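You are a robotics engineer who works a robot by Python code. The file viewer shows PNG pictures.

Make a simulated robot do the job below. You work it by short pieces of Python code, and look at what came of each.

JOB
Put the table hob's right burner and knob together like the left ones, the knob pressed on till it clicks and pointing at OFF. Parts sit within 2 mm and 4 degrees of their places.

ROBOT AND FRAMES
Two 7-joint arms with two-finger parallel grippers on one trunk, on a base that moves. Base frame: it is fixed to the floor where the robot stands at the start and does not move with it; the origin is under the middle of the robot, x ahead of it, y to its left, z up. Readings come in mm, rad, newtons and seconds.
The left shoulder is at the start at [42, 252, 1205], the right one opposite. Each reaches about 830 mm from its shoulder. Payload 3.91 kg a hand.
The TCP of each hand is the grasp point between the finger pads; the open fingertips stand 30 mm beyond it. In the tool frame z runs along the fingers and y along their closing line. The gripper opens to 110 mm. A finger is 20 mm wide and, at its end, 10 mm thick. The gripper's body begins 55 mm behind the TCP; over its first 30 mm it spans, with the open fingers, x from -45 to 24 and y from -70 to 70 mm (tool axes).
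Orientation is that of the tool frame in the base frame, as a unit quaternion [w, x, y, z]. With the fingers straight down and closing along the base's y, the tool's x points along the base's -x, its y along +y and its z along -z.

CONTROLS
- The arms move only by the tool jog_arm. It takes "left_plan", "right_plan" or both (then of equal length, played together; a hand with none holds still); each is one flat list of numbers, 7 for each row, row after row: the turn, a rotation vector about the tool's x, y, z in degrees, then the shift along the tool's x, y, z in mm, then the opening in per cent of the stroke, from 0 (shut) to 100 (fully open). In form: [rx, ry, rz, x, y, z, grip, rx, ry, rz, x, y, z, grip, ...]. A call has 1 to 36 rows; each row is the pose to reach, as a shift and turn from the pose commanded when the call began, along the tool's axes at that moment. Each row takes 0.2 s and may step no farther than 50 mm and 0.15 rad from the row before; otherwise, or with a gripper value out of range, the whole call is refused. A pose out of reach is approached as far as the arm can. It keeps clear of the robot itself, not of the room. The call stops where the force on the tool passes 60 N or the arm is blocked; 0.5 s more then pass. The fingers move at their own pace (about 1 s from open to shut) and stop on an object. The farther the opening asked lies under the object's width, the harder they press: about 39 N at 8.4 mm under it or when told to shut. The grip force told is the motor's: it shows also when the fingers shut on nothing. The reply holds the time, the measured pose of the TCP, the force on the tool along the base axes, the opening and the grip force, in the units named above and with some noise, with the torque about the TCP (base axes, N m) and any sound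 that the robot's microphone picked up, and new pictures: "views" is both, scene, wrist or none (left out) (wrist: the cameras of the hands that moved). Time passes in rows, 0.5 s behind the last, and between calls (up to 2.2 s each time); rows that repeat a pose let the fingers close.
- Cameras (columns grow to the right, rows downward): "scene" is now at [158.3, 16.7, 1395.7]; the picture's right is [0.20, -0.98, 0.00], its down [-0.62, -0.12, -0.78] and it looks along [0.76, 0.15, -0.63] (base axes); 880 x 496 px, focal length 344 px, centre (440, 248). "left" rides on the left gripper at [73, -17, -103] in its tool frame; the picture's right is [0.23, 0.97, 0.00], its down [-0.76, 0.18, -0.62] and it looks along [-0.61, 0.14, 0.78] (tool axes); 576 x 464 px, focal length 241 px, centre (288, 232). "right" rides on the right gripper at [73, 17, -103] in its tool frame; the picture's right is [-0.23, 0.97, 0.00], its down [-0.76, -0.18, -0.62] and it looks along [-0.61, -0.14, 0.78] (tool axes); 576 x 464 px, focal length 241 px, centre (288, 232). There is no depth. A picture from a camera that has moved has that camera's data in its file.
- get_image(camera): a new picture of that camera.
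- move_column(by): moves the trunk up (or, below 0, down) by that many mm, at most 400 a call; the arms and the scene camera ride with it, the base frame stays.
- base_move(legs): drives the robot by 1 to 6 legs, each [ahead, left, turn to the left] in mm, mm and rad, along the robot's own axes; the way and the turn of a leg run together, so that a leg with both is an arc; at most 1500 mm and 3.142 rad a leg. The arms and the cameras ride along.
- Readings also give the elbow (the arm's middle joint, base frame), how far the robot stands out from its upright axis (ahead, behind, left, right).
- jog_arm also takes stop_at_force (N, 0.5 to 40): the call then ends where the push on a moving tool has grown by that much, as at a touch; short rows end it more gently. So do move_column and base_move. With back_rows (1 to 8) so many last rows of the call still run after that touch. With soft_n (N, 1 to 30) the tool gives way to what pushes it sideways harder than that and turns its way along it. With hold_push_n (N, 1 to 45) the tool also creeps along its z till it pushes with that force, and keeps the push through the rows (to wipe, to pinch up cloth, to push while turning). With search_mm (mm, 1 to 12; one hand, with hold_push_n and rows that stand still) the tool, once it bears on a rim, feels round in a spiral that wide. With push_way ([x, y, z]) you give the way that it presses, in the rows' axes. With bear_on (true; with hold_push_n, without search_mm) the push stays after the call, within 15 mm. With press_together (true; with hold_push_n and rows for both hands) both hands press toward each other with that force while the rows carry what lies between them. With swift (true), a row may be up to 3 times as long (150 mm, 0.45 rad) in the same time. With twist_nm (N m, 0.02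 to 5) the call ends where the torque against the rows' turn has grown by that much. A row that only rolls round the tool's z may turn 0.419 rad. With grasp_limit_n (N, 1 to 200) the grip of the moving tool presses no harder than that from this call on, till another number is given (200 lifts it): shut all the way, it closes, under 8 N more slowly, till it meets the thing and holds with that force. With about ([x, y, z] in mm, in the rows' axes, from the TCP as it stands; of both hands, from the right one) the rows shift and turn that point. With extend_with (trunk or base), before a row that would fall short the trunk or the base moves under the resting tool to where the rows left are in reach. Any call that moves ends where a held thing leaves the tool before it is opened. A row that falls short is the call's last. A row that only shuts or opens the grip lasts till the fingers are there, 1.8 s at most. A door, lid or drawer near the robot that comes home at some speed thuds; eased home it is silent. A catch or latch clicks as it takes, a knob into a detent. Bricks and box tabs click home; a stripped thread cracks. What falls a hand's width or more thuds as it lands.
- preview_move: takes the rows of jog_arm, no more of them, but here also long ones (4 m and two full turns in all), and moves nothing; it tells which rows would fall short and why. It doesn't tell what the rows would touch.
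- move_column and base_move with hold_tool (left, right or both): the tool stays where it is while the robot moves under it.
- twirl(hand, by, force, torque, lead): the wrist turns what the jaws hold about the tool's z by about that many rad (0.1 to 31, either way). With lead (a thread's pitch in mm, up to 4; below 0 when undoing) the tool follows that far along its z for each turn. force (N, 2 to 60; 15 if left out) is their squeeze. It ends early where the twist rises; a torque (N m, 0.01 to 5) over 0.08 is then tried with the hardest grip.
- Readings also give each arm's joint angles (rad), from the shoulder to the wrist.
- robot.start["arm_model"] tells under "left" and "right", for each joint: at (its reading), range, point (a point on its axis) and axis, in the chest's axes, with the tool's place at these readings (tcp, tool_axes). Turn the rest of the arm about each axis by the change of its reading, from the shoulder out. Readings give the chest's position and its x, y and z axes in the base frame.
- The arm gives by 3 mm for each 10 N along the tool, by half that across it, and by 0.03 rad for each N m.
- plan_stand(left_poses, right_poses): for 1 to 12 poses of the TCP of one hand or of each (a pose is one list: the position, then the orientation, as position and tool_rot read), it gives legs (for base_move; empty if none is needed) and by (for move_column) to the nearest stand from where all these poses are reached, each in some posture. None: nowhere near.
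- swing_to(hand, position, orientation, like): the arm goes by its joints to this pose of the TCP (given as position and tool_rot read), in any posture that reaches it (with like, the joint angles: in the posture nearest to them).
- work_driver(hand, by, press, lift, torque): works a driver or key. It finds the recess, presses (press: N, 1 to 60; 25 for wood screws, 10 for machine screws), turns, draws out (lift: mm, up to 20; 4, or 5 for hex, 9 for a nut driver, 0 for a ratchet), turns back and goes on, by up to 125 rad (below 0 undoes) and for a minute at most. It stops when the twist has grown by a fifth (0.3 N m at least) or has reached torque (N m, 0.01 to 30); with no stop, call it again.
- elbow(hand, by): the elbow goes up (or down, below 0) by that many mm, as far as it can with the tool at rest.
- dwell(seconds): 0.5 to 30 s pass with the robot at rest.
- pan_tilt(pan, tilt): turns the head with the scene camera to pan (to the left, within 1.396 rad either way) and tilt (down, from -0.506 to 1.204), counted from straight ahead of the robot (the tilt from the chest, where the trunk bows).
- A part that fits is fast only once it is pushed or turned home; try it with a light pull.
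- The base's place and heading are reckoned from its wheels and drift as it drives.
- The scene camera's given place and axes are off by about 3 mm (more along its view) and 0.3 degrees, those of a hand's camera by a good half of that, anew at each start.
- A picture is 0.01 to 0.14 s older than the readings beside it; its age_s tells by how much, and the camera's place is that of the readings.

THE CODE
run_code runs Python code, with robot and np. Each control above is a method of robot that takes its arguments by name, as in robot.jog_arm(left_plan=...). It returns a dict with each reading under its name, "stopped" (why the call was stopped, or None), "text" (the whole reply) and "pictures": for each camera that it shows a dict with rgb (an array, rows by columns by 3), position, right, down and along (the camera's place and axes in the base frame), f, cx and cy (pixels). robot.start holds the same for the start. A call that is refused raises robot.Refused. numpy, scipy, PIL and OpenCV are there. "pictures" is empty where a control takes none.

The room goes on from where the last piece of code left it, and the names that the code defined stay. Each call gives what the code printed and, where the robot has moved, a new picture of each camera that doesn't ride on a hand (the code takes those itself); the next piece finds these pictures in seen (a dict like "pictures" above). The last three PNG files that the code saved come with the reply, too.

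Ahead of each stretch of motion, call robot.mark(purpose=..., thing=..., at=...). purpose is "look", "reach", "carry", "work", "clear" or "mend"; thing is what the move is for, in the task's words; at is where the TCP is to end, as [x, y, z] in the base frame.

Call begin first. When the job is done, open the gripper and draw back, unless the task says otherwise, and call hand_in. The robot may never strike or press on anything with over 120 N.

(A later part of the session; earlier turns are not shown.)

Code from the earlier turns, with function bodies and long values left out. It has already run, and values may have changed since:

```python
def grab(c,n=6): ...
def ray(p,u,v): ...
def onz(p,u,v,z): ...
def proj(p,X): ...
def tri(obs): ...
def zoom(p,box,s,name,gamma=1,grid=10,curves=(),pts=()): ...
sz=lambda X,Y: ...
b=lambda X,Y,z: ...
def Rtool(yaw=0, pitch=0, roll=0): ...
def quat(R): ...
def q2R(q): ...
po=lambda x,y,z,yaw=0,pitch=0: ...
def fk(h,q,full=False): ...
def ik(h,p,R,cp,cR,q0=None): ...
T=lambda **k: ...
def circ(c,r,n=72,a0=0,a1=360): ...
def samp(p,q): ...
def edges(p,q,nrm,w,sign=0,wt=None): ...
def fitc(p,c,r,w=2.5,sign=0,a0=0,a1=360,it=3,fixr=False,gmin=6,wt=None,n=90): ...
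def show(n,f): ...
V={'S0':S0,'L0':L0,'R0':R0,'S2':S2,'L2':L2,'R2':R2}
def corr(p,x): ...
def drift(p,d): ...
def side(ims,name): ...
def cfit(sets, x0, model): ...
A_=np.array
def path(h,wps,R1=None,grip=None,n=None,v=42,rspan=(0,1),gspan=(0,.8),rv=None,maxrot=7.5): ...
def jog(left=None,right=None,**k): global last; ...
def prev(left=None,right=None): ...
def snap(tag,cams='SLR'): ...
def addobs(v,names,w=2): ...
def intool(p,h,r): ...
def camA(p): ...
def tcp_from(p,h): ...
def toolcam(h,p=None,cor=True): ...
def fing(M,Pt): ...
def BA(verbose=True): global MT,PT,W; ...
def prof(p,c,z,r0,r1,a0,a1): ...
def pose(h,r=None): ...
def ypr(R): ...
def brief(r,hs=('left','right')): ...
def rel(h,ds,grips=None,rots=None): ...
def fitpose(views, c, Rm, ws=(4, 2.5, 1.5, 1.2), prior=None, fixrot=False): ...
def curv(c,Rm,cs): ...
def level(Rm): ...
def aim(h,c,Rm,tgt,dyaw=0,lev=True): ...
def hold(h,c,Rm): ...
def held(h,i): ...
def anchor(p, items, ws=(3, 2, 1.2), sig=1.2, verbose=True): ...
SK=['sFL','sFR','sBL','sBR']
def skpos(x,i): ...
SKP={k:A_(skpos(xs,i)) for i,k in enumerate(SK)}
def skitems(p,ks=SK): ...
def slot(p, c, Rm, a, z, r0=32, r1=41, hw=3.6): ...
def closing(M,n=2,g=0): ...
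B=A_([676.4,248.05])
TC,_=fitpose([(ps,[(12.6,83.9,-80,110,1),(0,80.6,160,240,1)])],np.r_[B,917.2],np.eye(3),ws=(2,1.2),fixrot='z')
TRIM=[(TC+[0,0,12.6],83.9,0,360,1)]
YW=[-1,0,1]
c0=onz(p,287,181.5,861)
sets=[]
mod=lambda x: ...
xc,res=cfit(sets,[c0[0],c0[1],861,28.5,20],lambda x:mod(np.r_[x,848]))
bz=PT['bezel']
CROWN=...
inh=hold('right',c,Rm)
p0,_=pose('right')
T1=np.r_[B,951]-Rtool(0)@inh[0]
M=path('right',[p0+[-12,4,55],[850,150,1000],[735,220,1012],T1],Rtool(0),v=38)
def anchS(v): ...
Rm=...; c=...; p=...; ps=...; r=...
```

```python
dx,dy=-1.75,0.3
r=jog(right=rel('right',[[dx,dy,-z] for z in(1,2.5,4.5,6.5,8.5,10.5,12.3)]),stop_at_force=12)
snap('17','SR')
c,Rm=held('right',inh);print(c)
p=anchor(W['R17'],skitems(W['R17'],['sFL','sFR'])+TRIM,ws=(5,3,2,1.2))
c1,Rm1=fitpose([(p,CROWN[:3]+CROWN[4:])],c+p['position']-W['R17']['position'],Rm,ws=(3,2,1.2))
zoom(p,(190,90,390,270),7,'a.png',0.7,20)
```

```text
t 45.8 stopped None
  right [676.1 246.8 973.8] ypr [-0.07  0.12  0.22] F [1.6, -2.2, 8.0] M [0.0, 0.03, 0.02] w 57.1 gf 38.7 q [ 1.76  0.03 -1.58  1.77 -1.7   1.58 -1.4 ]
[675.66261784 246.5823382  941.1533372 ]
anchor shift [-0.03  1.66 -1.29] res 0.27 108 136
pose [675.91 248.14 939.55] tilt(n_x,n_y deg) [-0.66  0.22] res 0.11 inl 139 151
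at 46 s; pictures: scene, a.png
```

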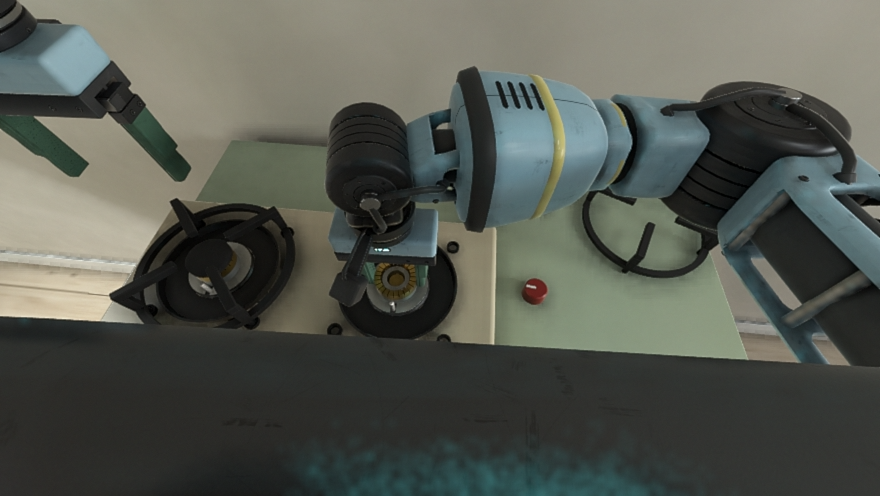

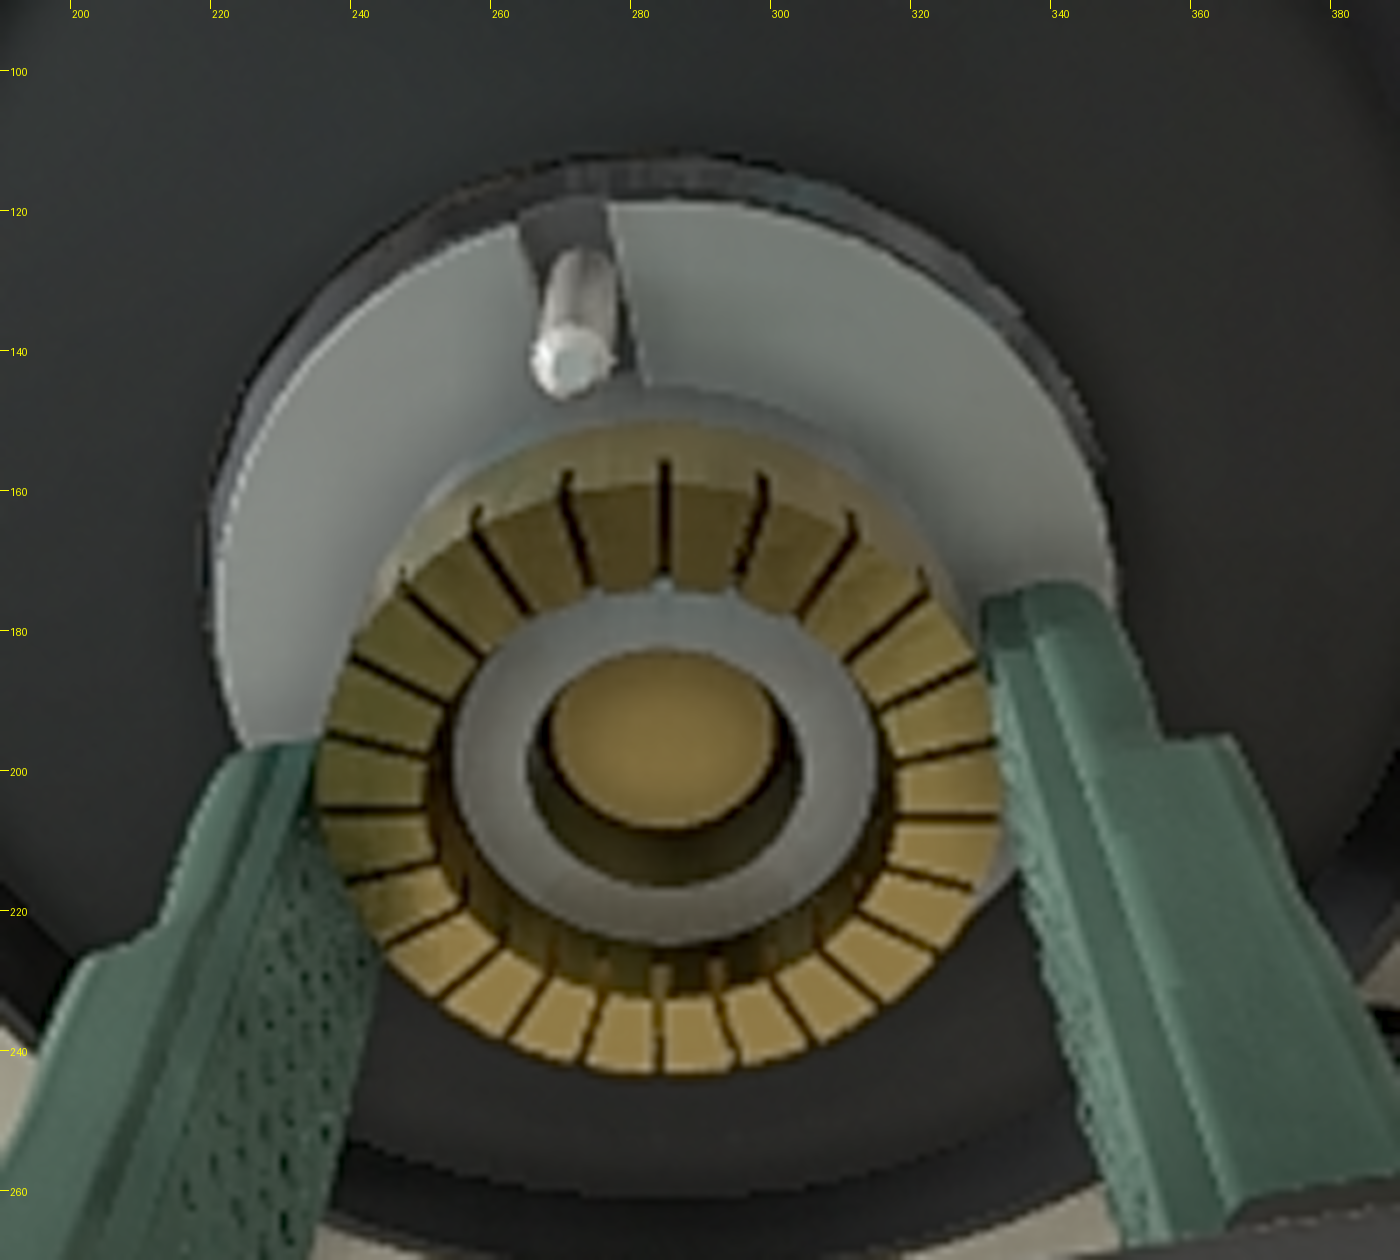

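```python
p0,_=pose('right')
robot.mark(purpose='clear',thing="right burner's brass ring",at=(p0+[0,0,24]).tolist())
r=jog(right=rel('right',[[0,0,1],[0,0,8],[0,0,26]],[72,74,76]))
p0,_=pose('right');Hc=A_([865.4,110.8,912])
M=path('right',[[745,195,1012],[835,128,985],Hc],Rtool(0),grip=78)
print(len(M));r=prev(right=M)
if 'every row' in r['text']:
    robot.mark(purpose='reach',thing="right burner's cap",at=[865.4,110.8,882])
    r=jog(right=M);snap('18','SRL')
    zoom(W['R18'],(190,90,390,270),7,'a.png',0.5,20,curves=[circ([865.4,110.8,860],30.5)])
    ps=anchS('S18')
    fitpose([(ps,[(12,29.1,-70,110,YW),(0,29.1,125,275,YW),(12,20.35,130,270,[1,0,-1])])],np.r_[B,939],np.eye(3),ws=(2,1.2),fixrot=True)
    zoom(ps,(140,200,480,350),5,'b.png',0.6,20)
```

```text
t 47.6 stopped None
  right [678.1 248.7 996.7] ypr [ 0.09  0.01 -0.23] F [-0.6, 0.2, -0.3] M [0.04, -0.01, 0.03] w 76.2 gf 0.0 q [ 1.8   0.02 -1.54  1.77 -1.66  1.62 -1.4 ]
10
every row is in reach
t 50.1 stopped None
  right [861.2 110.7 911.9] ypr [ 0.05 -0.27  0.28] F [0.2, -0.9, -0.1] M [0.0, -0.03, 0.03] w 76.2 gf 0.0 q [ 1.69  0.28 -1.58  1.34 -1.74  1.46 -2.07]
anchor shift [ 0.41  0.72 -0.48] res 0.1 130 131
pose [676.23 248.53 939.46] tilt(n_x,n_y deg) [0. 0.] res 0.14 inl 131 143
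at 50 s; pictures: scene, a.png, b.png
```

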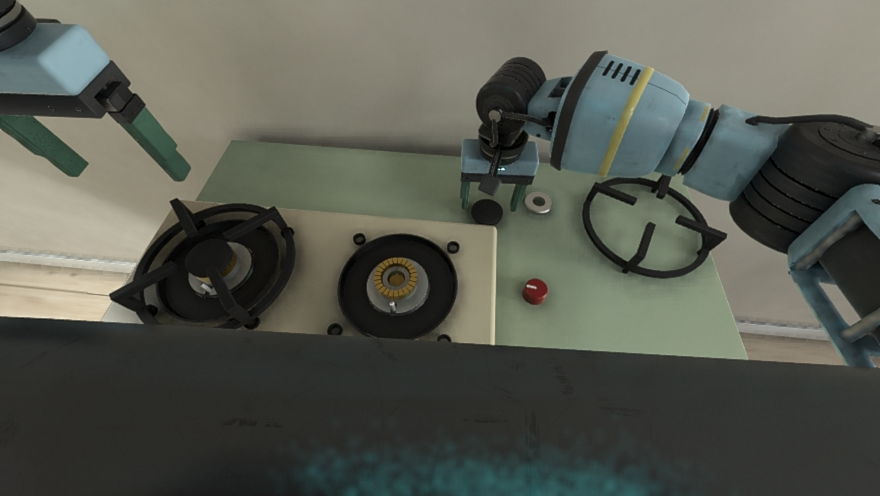

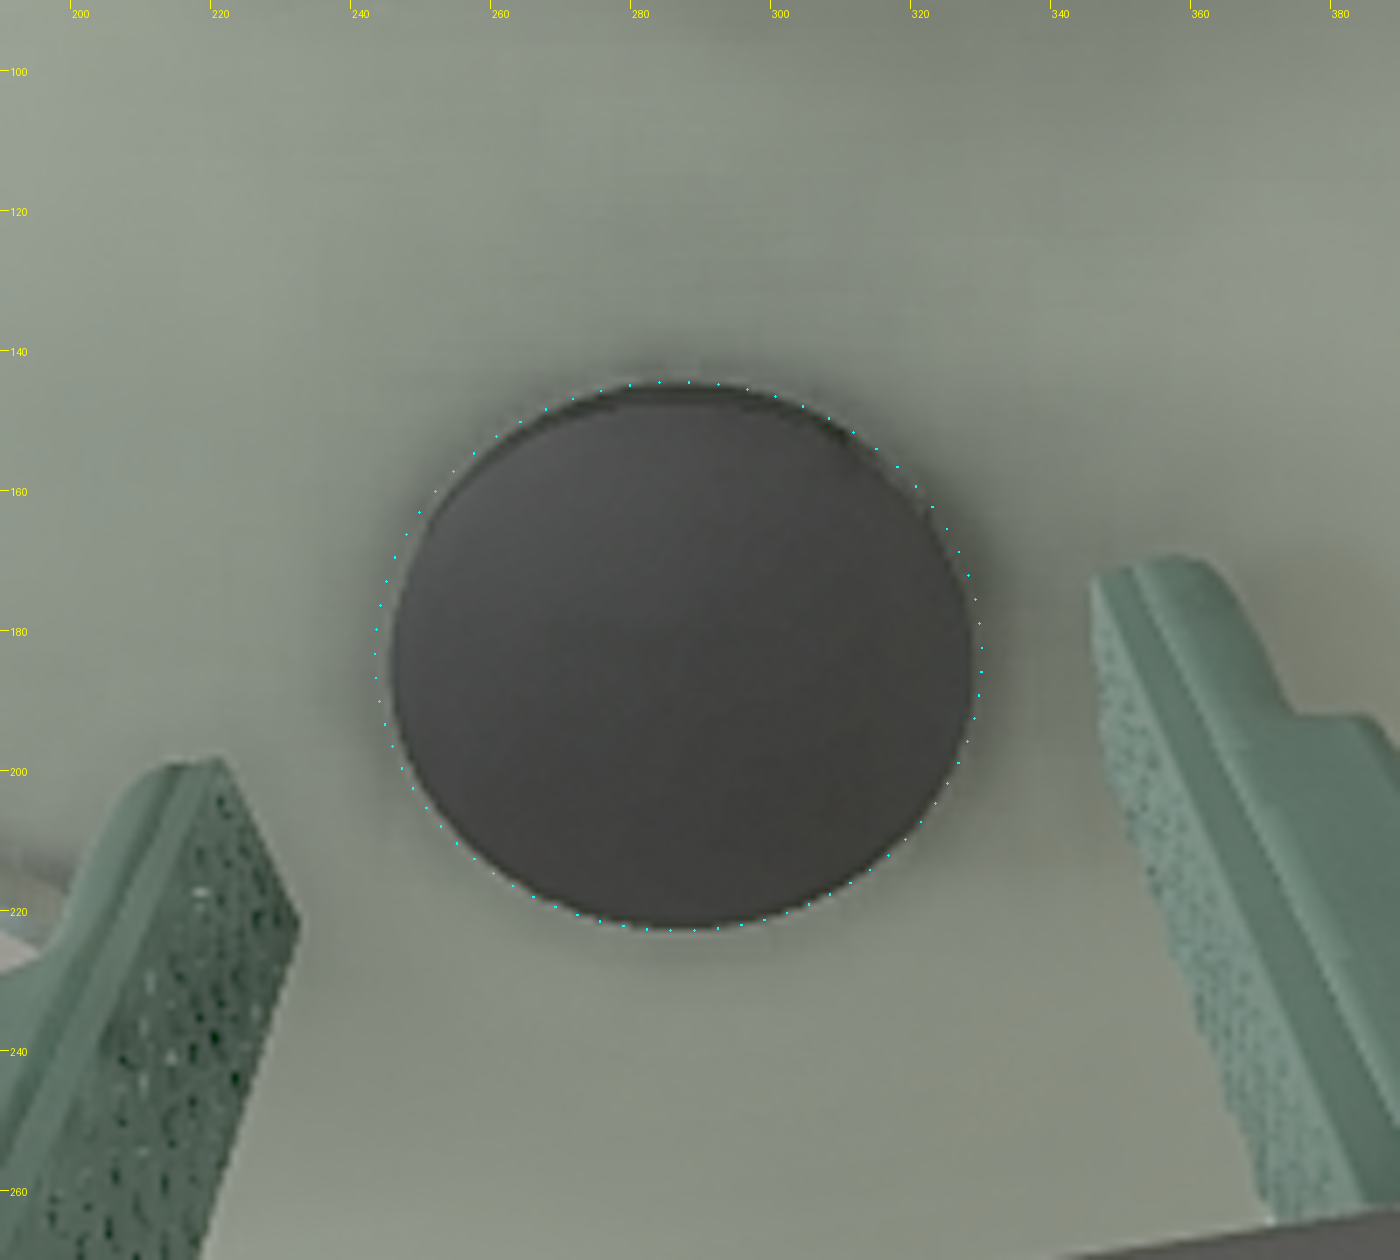

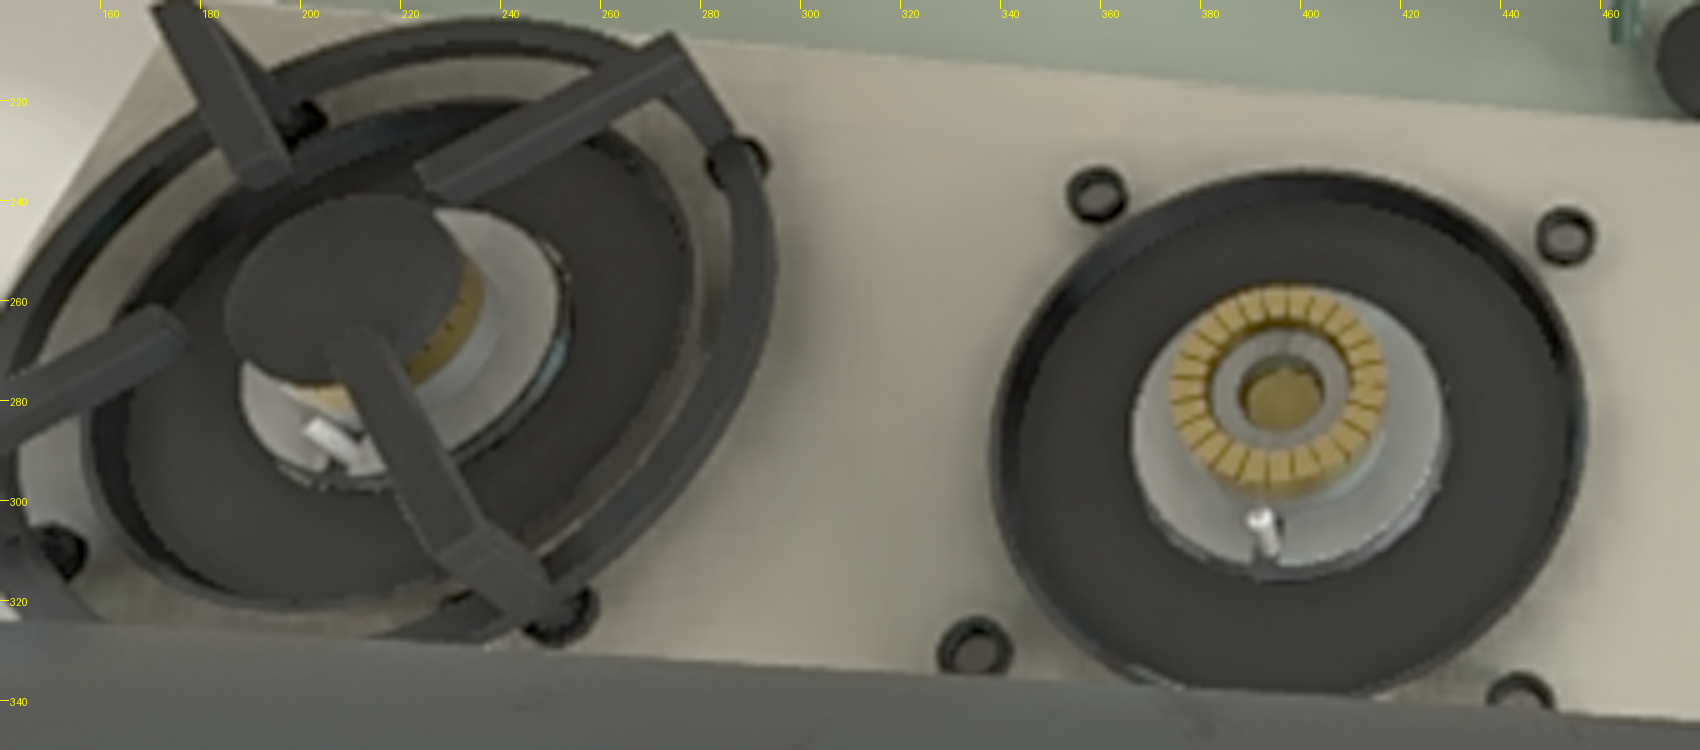

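```python
hy=np.radians(-2.65);BL_=B+264*A_([-np.sin(hy),np.cos(hy)])
pL=W['L2'];cL=onz(pL,355.5,113,926.1);print(cL,BL_)
cfl,_=fitpose([(pL,[(3.5,42.9,0,360,-1)]),(ps,[(3.5,42.9,130,330,-1)]),(W['R2'],[(3.5,42.9,190,300,-1)]),(W['S0'],[(3.5,42.9,120,300,-1)])],[cL[0],cL[1],922.6],np.eye(3),ws=(3,2,1.2),fixrot=True)
BL_=cfl[:2]
for nm,pp in(('S18',ps),('S0',W['S0']),('R2',W['R2']),('L6',W['L6'])):
    az=np.degrees(np.arctan2(*(BL_-pp['position'][:2])[::-1]))
    f=fitc(pp,np.r_[BL_,939],29.1,2,wt=YW,a0=az+125,a1=az+235,fixr=True,gmin=3)
    print(nm,'left crown bottom z',cfit([(pp,f['e'],'a')],[939.],lambda x:{'a':(np.r_[BL_,x[0]],29.1)}))
p=W['R18'];sets=[]
for k,z,a0,a1 in(('t',860,-95,70),('t',860,140,200),('b',856,110,230)):
    f=fitc(p,[866,111,z],29.3,1.3 if a0==140 else 2.5,-1 if a0==140 else 1,a0,a1,fixr=True,gmin=3);show(k,f);sets.append((p,f['e'],k+'18'))
for v in('S3','R3','L2','R2','S14','R14'):
    pp=W[v];az=np.degrees(np.arctan2(*(PT['cap']-pp['position'])[1::-1]))
    if v=='R14':continue
    sets.append((pp,fitc(pp,[865.4,110.8,860],29.5,2,1,az-70,az+70)['e'],'t'));sets.append((pp,fitc(pp,[865.4,110.8,856],29.5,2,1,az+110,az+250)['e'],'b'))
xk,res=cfit(sets,[865.4,110.8,860,856,29.5,0,0],lambda x:{k+s_:(A_([x[0]+d*x[5],x[1]+d*x[6],z]),x[4]) for k,z in(('t',x[2]),('b',x[3])) for s_,d in(('',0),('18',1))});print(xk,res)
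side([zoom(W['S0'],(440,222,476,250),22,None,0.45),zoom(W['L2'],(105,128,150,170),15,None,0.45),zoom(W['L6'],(500,180,576,260),7,None,0.5)],'a.png')
```

```text
[686.64973888 507.5069495  926.1       ] [688.60597057 511.76767912]
pose [688.25 508.54 922.63] tilt(n_x,n_y deg) [0. 0.] res 0.19 inl 230 247
S18 left crown bottom z (array([939.21]), 0.054)
S0 left crown bottom z (array([939.22]), 0.174)
R2 left crown bottom z (array([939.35]), 0.035)
L6 left crown bottom z (array([938.46]), 0.285)
t [866.7 110.8 860. ] r 29.3 n 90 res 0.09
t [866.1 110.7 860. ] r 29.3 n 88 res 0.13
b [865.6 111.1 856. ] r 29.3 n 88 res 0.06
[8.6510e+02 1.1079e+02 8.6013e+02 8.5493e+02 2.9510e+01 1.1600e+00
 1.4000e-01] 0.163
at 50 s; pictures: a.png
```

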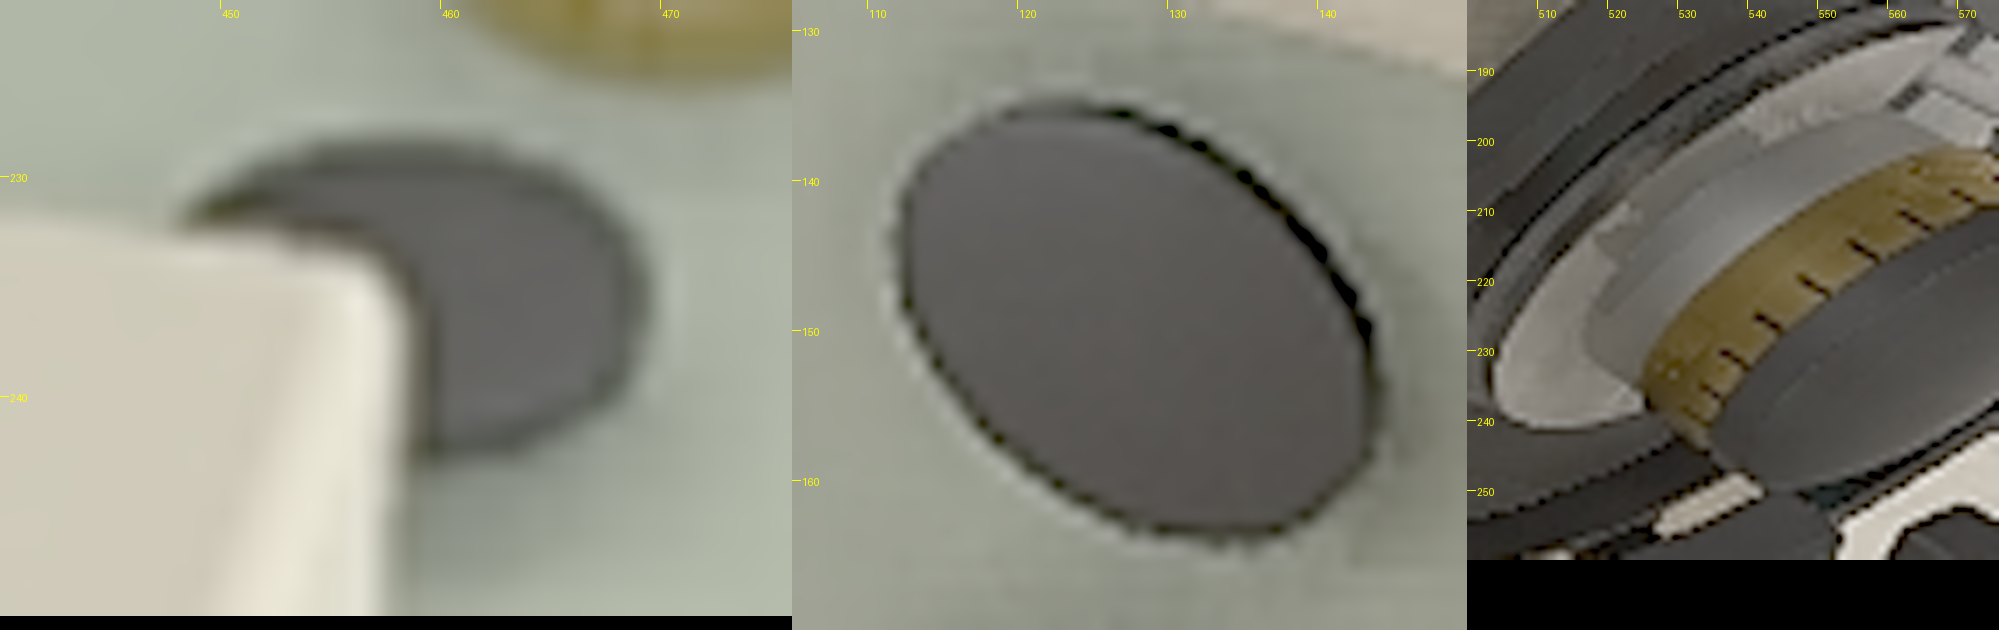

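```python
r=jog(right=closing(path('right',[[866.2,110.9,884.2]],Rtool(0),grip=70,n=4),3))
snap('19','R')
CAP=[(5,29.2,-60,45,1),(0,29.2,120,220,1),(5,29.2,145,195,-1)]
c,Rm=fitpose([(W['R19'],CAP[:2])],[865.5,110.9,855],np.eye(3),ws=(6,3,2,1.2),fixrot=True)
c2,Rm2=fitpose([(W['R19'],CAP)],c,Rm,ws=(1.5,1.2))
zoom(W['R19'],(190,120,390,270),7,'a.png',0.5,20,curves=curv(c,Rm,CAP))
inh=hold('right',c,Rm);print(inh[0])
```

```text
t 52.1 stopped None
  right [869.6 109.6 884.9] ypr [-0.29  0.07 -0.05] F [-0.2, -0.9, -0.5] M [0.02, -0.01, 0.04] w 57.8 gf 38.9 q [ 1.65  0.25 -1.6   1.27 -1.77  1.41 -2.1 ]
   {'left_mean force': [-0.15, -0.06, -0.01], 'right_mean force': [0.15, -0.04, -0.08]}
pose [866.16 109.53 856.54] tilt(n_x,n_y deg) [0. 0.] res 0.1 inl 68 68
pose [865.97 109.58 856.96] tilt(n_x,n_y deg) [0.58 0.01] res 0.1 inl 78 79
[ 3.51538518 -0.04934797 28.35596592]
at 52 s; pictures: scene, a.png
```

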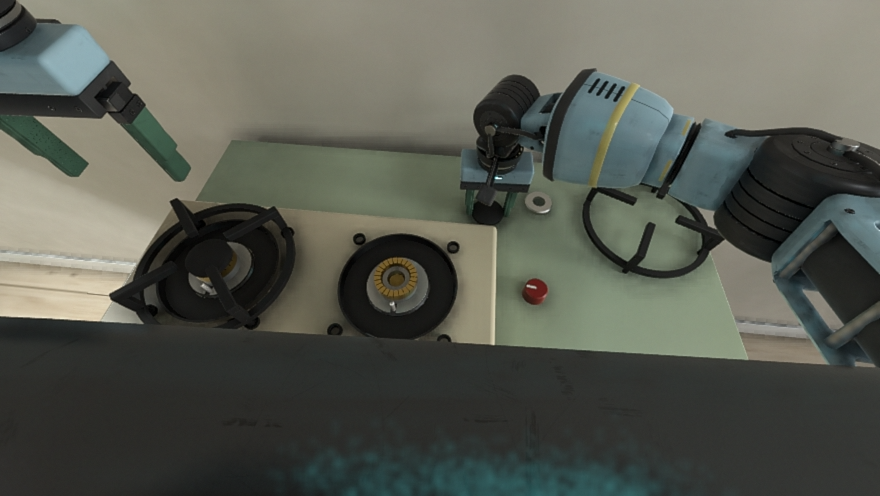

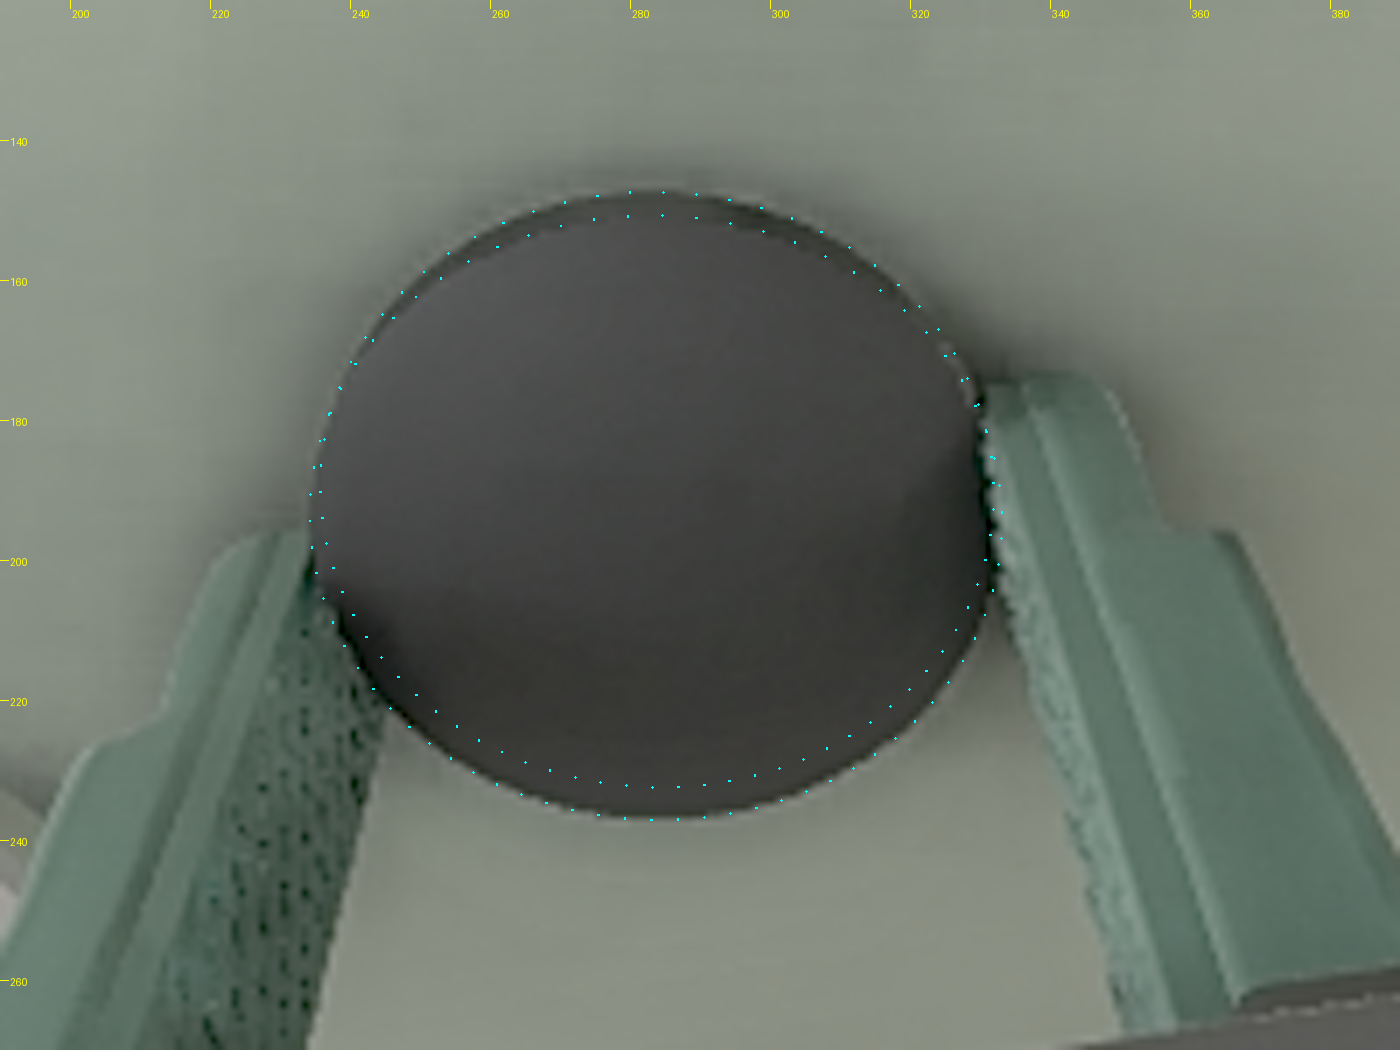

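```python
def tail(h,M,dz=(4,7,9,10)):
    p0,Rs=pose(h);E=np.tile(M[-1],(len(dz),1));E[:,3:6]+=np.outer(dz,[0,0,-1.])@Rs
    return np.vstack([M,E])
CRc=A_([676.2,248.35])
p0,_=pose('right');T1=np.r_[CRc,963]-Rtool(0)@inh[0]
M=tail('right',path('right',[p0+[-3,2,55],[815,150,1005],[725,215,1025],T1+[0,0,10]],Rtool(0),v=38))
print(len(M));r=prev(right=M)
FLG=[(np.r_[676.3,248.2,926.1],42.9,100,165,-1),(np.r_[676.3,248.2,926.1],42.9,190,245,-1)]
if 'every row' in r['text']:
    robot.mark(purpose='carry',thing="right burner's cap",at=(T1-[0,0,11]).tolist())
    r=jog(right=M);snap('20','SR')
    c,Rm=held('right',inh);print(c)
    p=anchor(W['R20'],skitems(W['R20'],['sFL','sFR'])+TRIM+FLG,ws=(5,3,2,1.2))
    c1,Rm1=fitpose([(p,[(0,29.2,115,225,0),(5,29.2,-60,45,0)])],c+p['position']-W['R20']['position'],Rm,ws=(1.5,1.2),fixrot='z')
    zoom(p,(100,10,470,280),5,'a.png',0.5,20,curves=curv(c1,Rm1,CAP)+[circ(np.r_[CRc,939.3],29.1)])
    ps=anchS('S20')
    fitpose([(ps,[(0,29.2,130,270,0)])],c1,Rm1,ws=(1.5,1.2),fixrot='z')
    zoom(ps,(320,210,480,350),8,'b.png',0.6,20,curves=curv(c1,Rm1,CAP))
```

```text
16
every row is in reach
t 55.7 stopped None
  right [676.5 247.8 990.5] ypr [ 0.06  0.37 -0.13] F [-0.7, -0.3, -1.5] M [-0.02, -0.01, -0.02] w 57.8 gf 38.9 q [ 1.78  0.02 -1.55  1.77 -1.68  1.61 -1.4 ]
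[673.14668674 247.67822675 962.13127641]
anchor shift [ 0.78  0.91 -2.12] res 0.35 126 161
pose [673.83 248.8  960.01] tilt(n_x,n_y deg) [-0.3   0.07] res 0.39 inl 39 52
anchor shift [ 0.31  0.67 -0.01] res 0.11 88 95
pose [673.14 247.34 960.01] tilt(n_x,n_y deg) [-0.3   0.07] res 0.14 inl 42 45
at 56 s; pictures: scene, a.png, b.png
```

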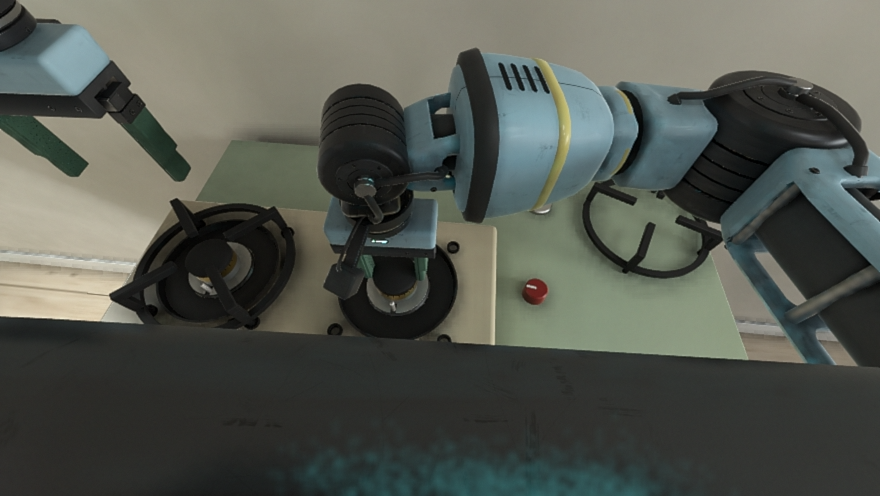

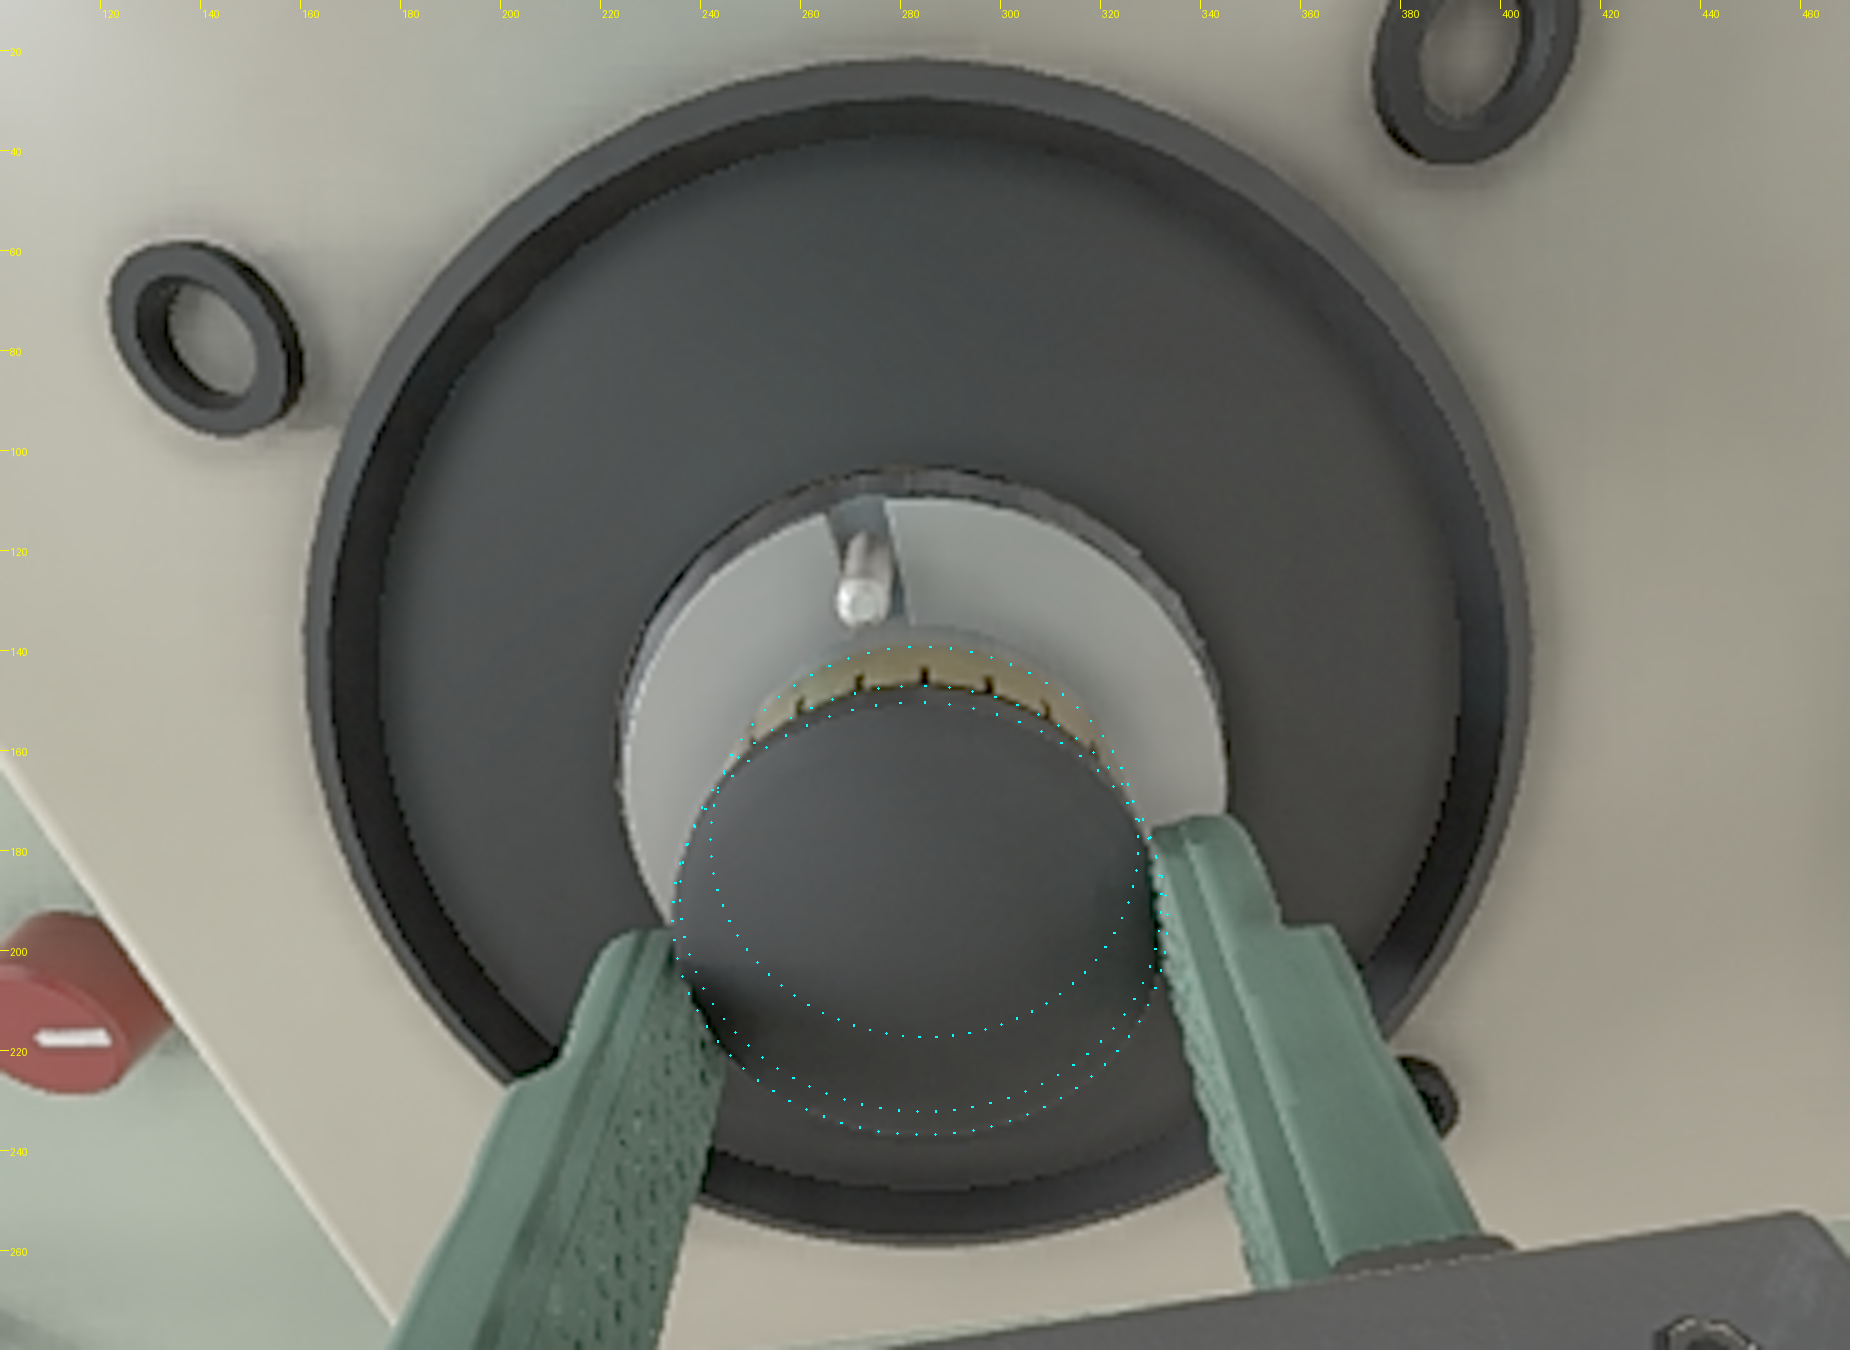

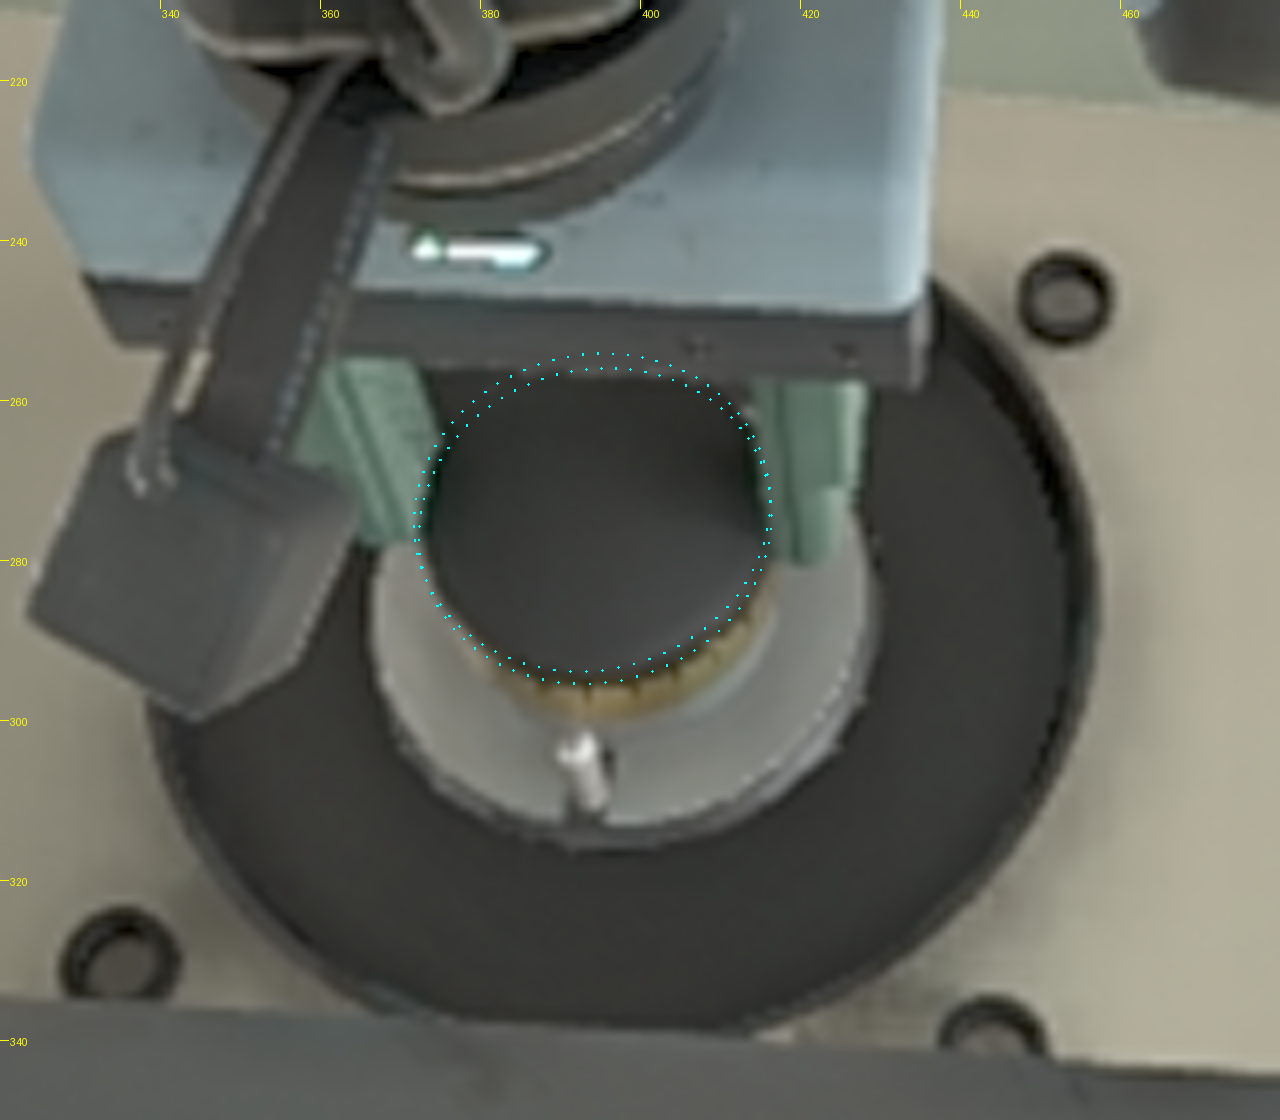

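```python
dx,dy=2.1,0.0
r=jog(right=rel('right',[[dx,dy,-z] for z in(0.3,1.5,3,5,7,8.5,9.7)]),stop_at_force=8)
snap('21','SR')
c,Rm=held('right',inh);print(c)
p=anchor(W['R21'],skitems(W['R21'],['sFL','sFR'])+TRIM+FLG,ws=(5,3,2,1.2))
c1,Rm1=fitpose([(p,[(0,29.2,115,225,0),(5,29.2,-60,45,0)])],c+p['position']-W['R21']['position'],Rm,ws=(1.5,1.2),fixrot='z')
zoom(p,(190,90,390,270),7,'a.png',0.5,20,curves=curv(c1,Rm1,CAP))
```

```text
t 57.6 stopped stopped in row 7 (right hand): the force on the tool changed by as much as was asked; the commanded pose now lies on the row's line, as far along as the tool got
  right [679.8 247.2 984.5] ypr [ 0.1   0.39 -0.14] F [0.0, 0.3, 0.9] M [-0.08, 0.02, 0.02] w 57.8 gf 38.8 q [ 1.78  0.02 -1.56  1.76 -1.69  1.6  -1.41]
   {'stopped in row 7 (right hand)': "the force on the tool changed by as much as was asked; the commanded pose now lies on the row's line, as far along as the tool got"}
[676.50884023 247.09728052 956.16211813]
anchor shift [-0.29  2.06 -0.77] res 0.31 116 154
pose [676.03 248.94 955.39] tilt(n_x,n_y deg) [-0.32  0.09] res 0.18 inl 46 52
at 58 s; pictures: scene, a.png
```

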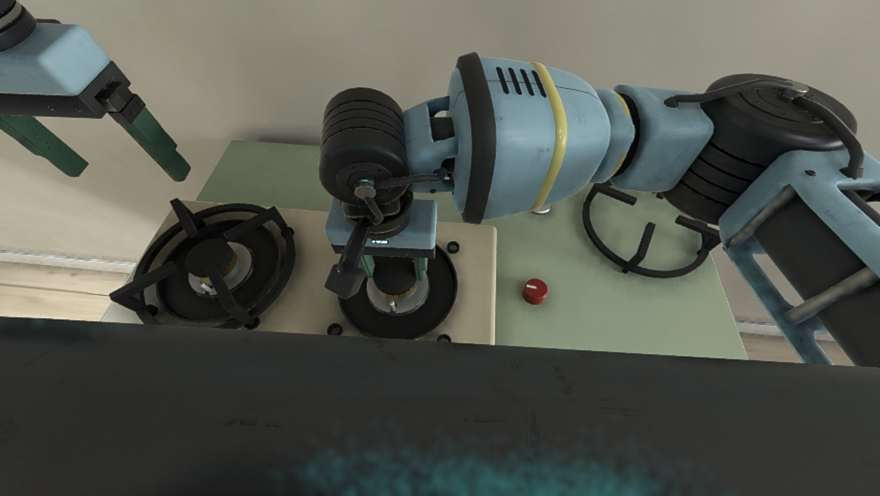

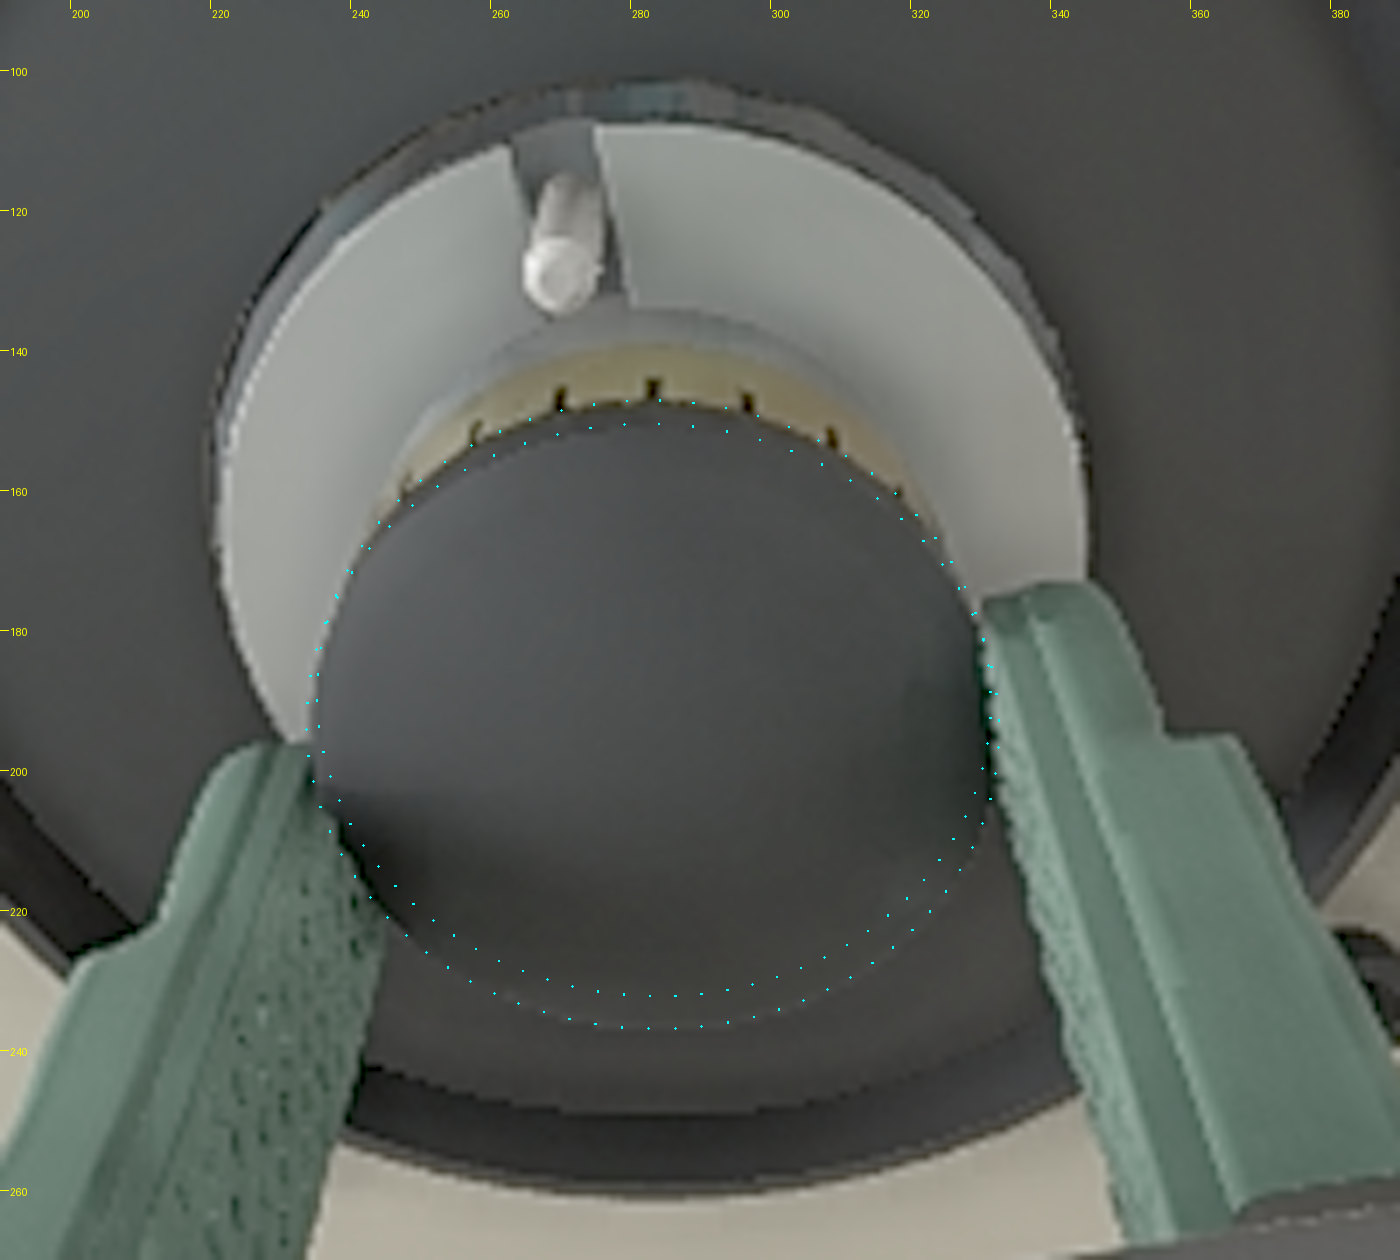

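```python
dx,dy=0.15,-0.6
r=jog(right=rel('right',[[dx,dy,-z] for z in(0.3,1.5,3,4.5)]),stop_at_force=12)
snap('22','SR')
c,Rm=held('right',inh);print(c)
p=anchor(W['R22'],skitems(W['R22'],['sFL','sFR'])+TRIM+FLG,ws=(5,3,2,1.2))
c1,Rm1=fitpose([(p,[(0,29.2,115,225,0),(5,29.2,-60,45,0)])],c+p['position']-W['R22']['position'],Rm,ws=(1.5,1.2),fixrot='z')
zoom(p,(190,90,390,270),7,'a.png',0.5,20,curves=curv(c1,Rm1,CAP))
```

```text
t 58.6 stopped None
  right [679.  247.7 985.8] ypr [ 0.12  0.45 -0.48] F [1.9, -0.6, 10.2] M [-0.36, 0.01, 0.01] w 57.8 gf 38.9 q [ 1.78  0.02 -1.56  1.76 -1.69  1.61 -1.41]
[675.66149372 247.44187201 957.4451759 ]
anchor shift [ 0.52  1.7  -2.26] res 0.27 119 153
pose [676.05 248.95 955.18] tilt(n_x,n_y deg) [-0.39  0.43] res 0.11 inl 46 48
at 59 s; pictures: scene, a.png
```

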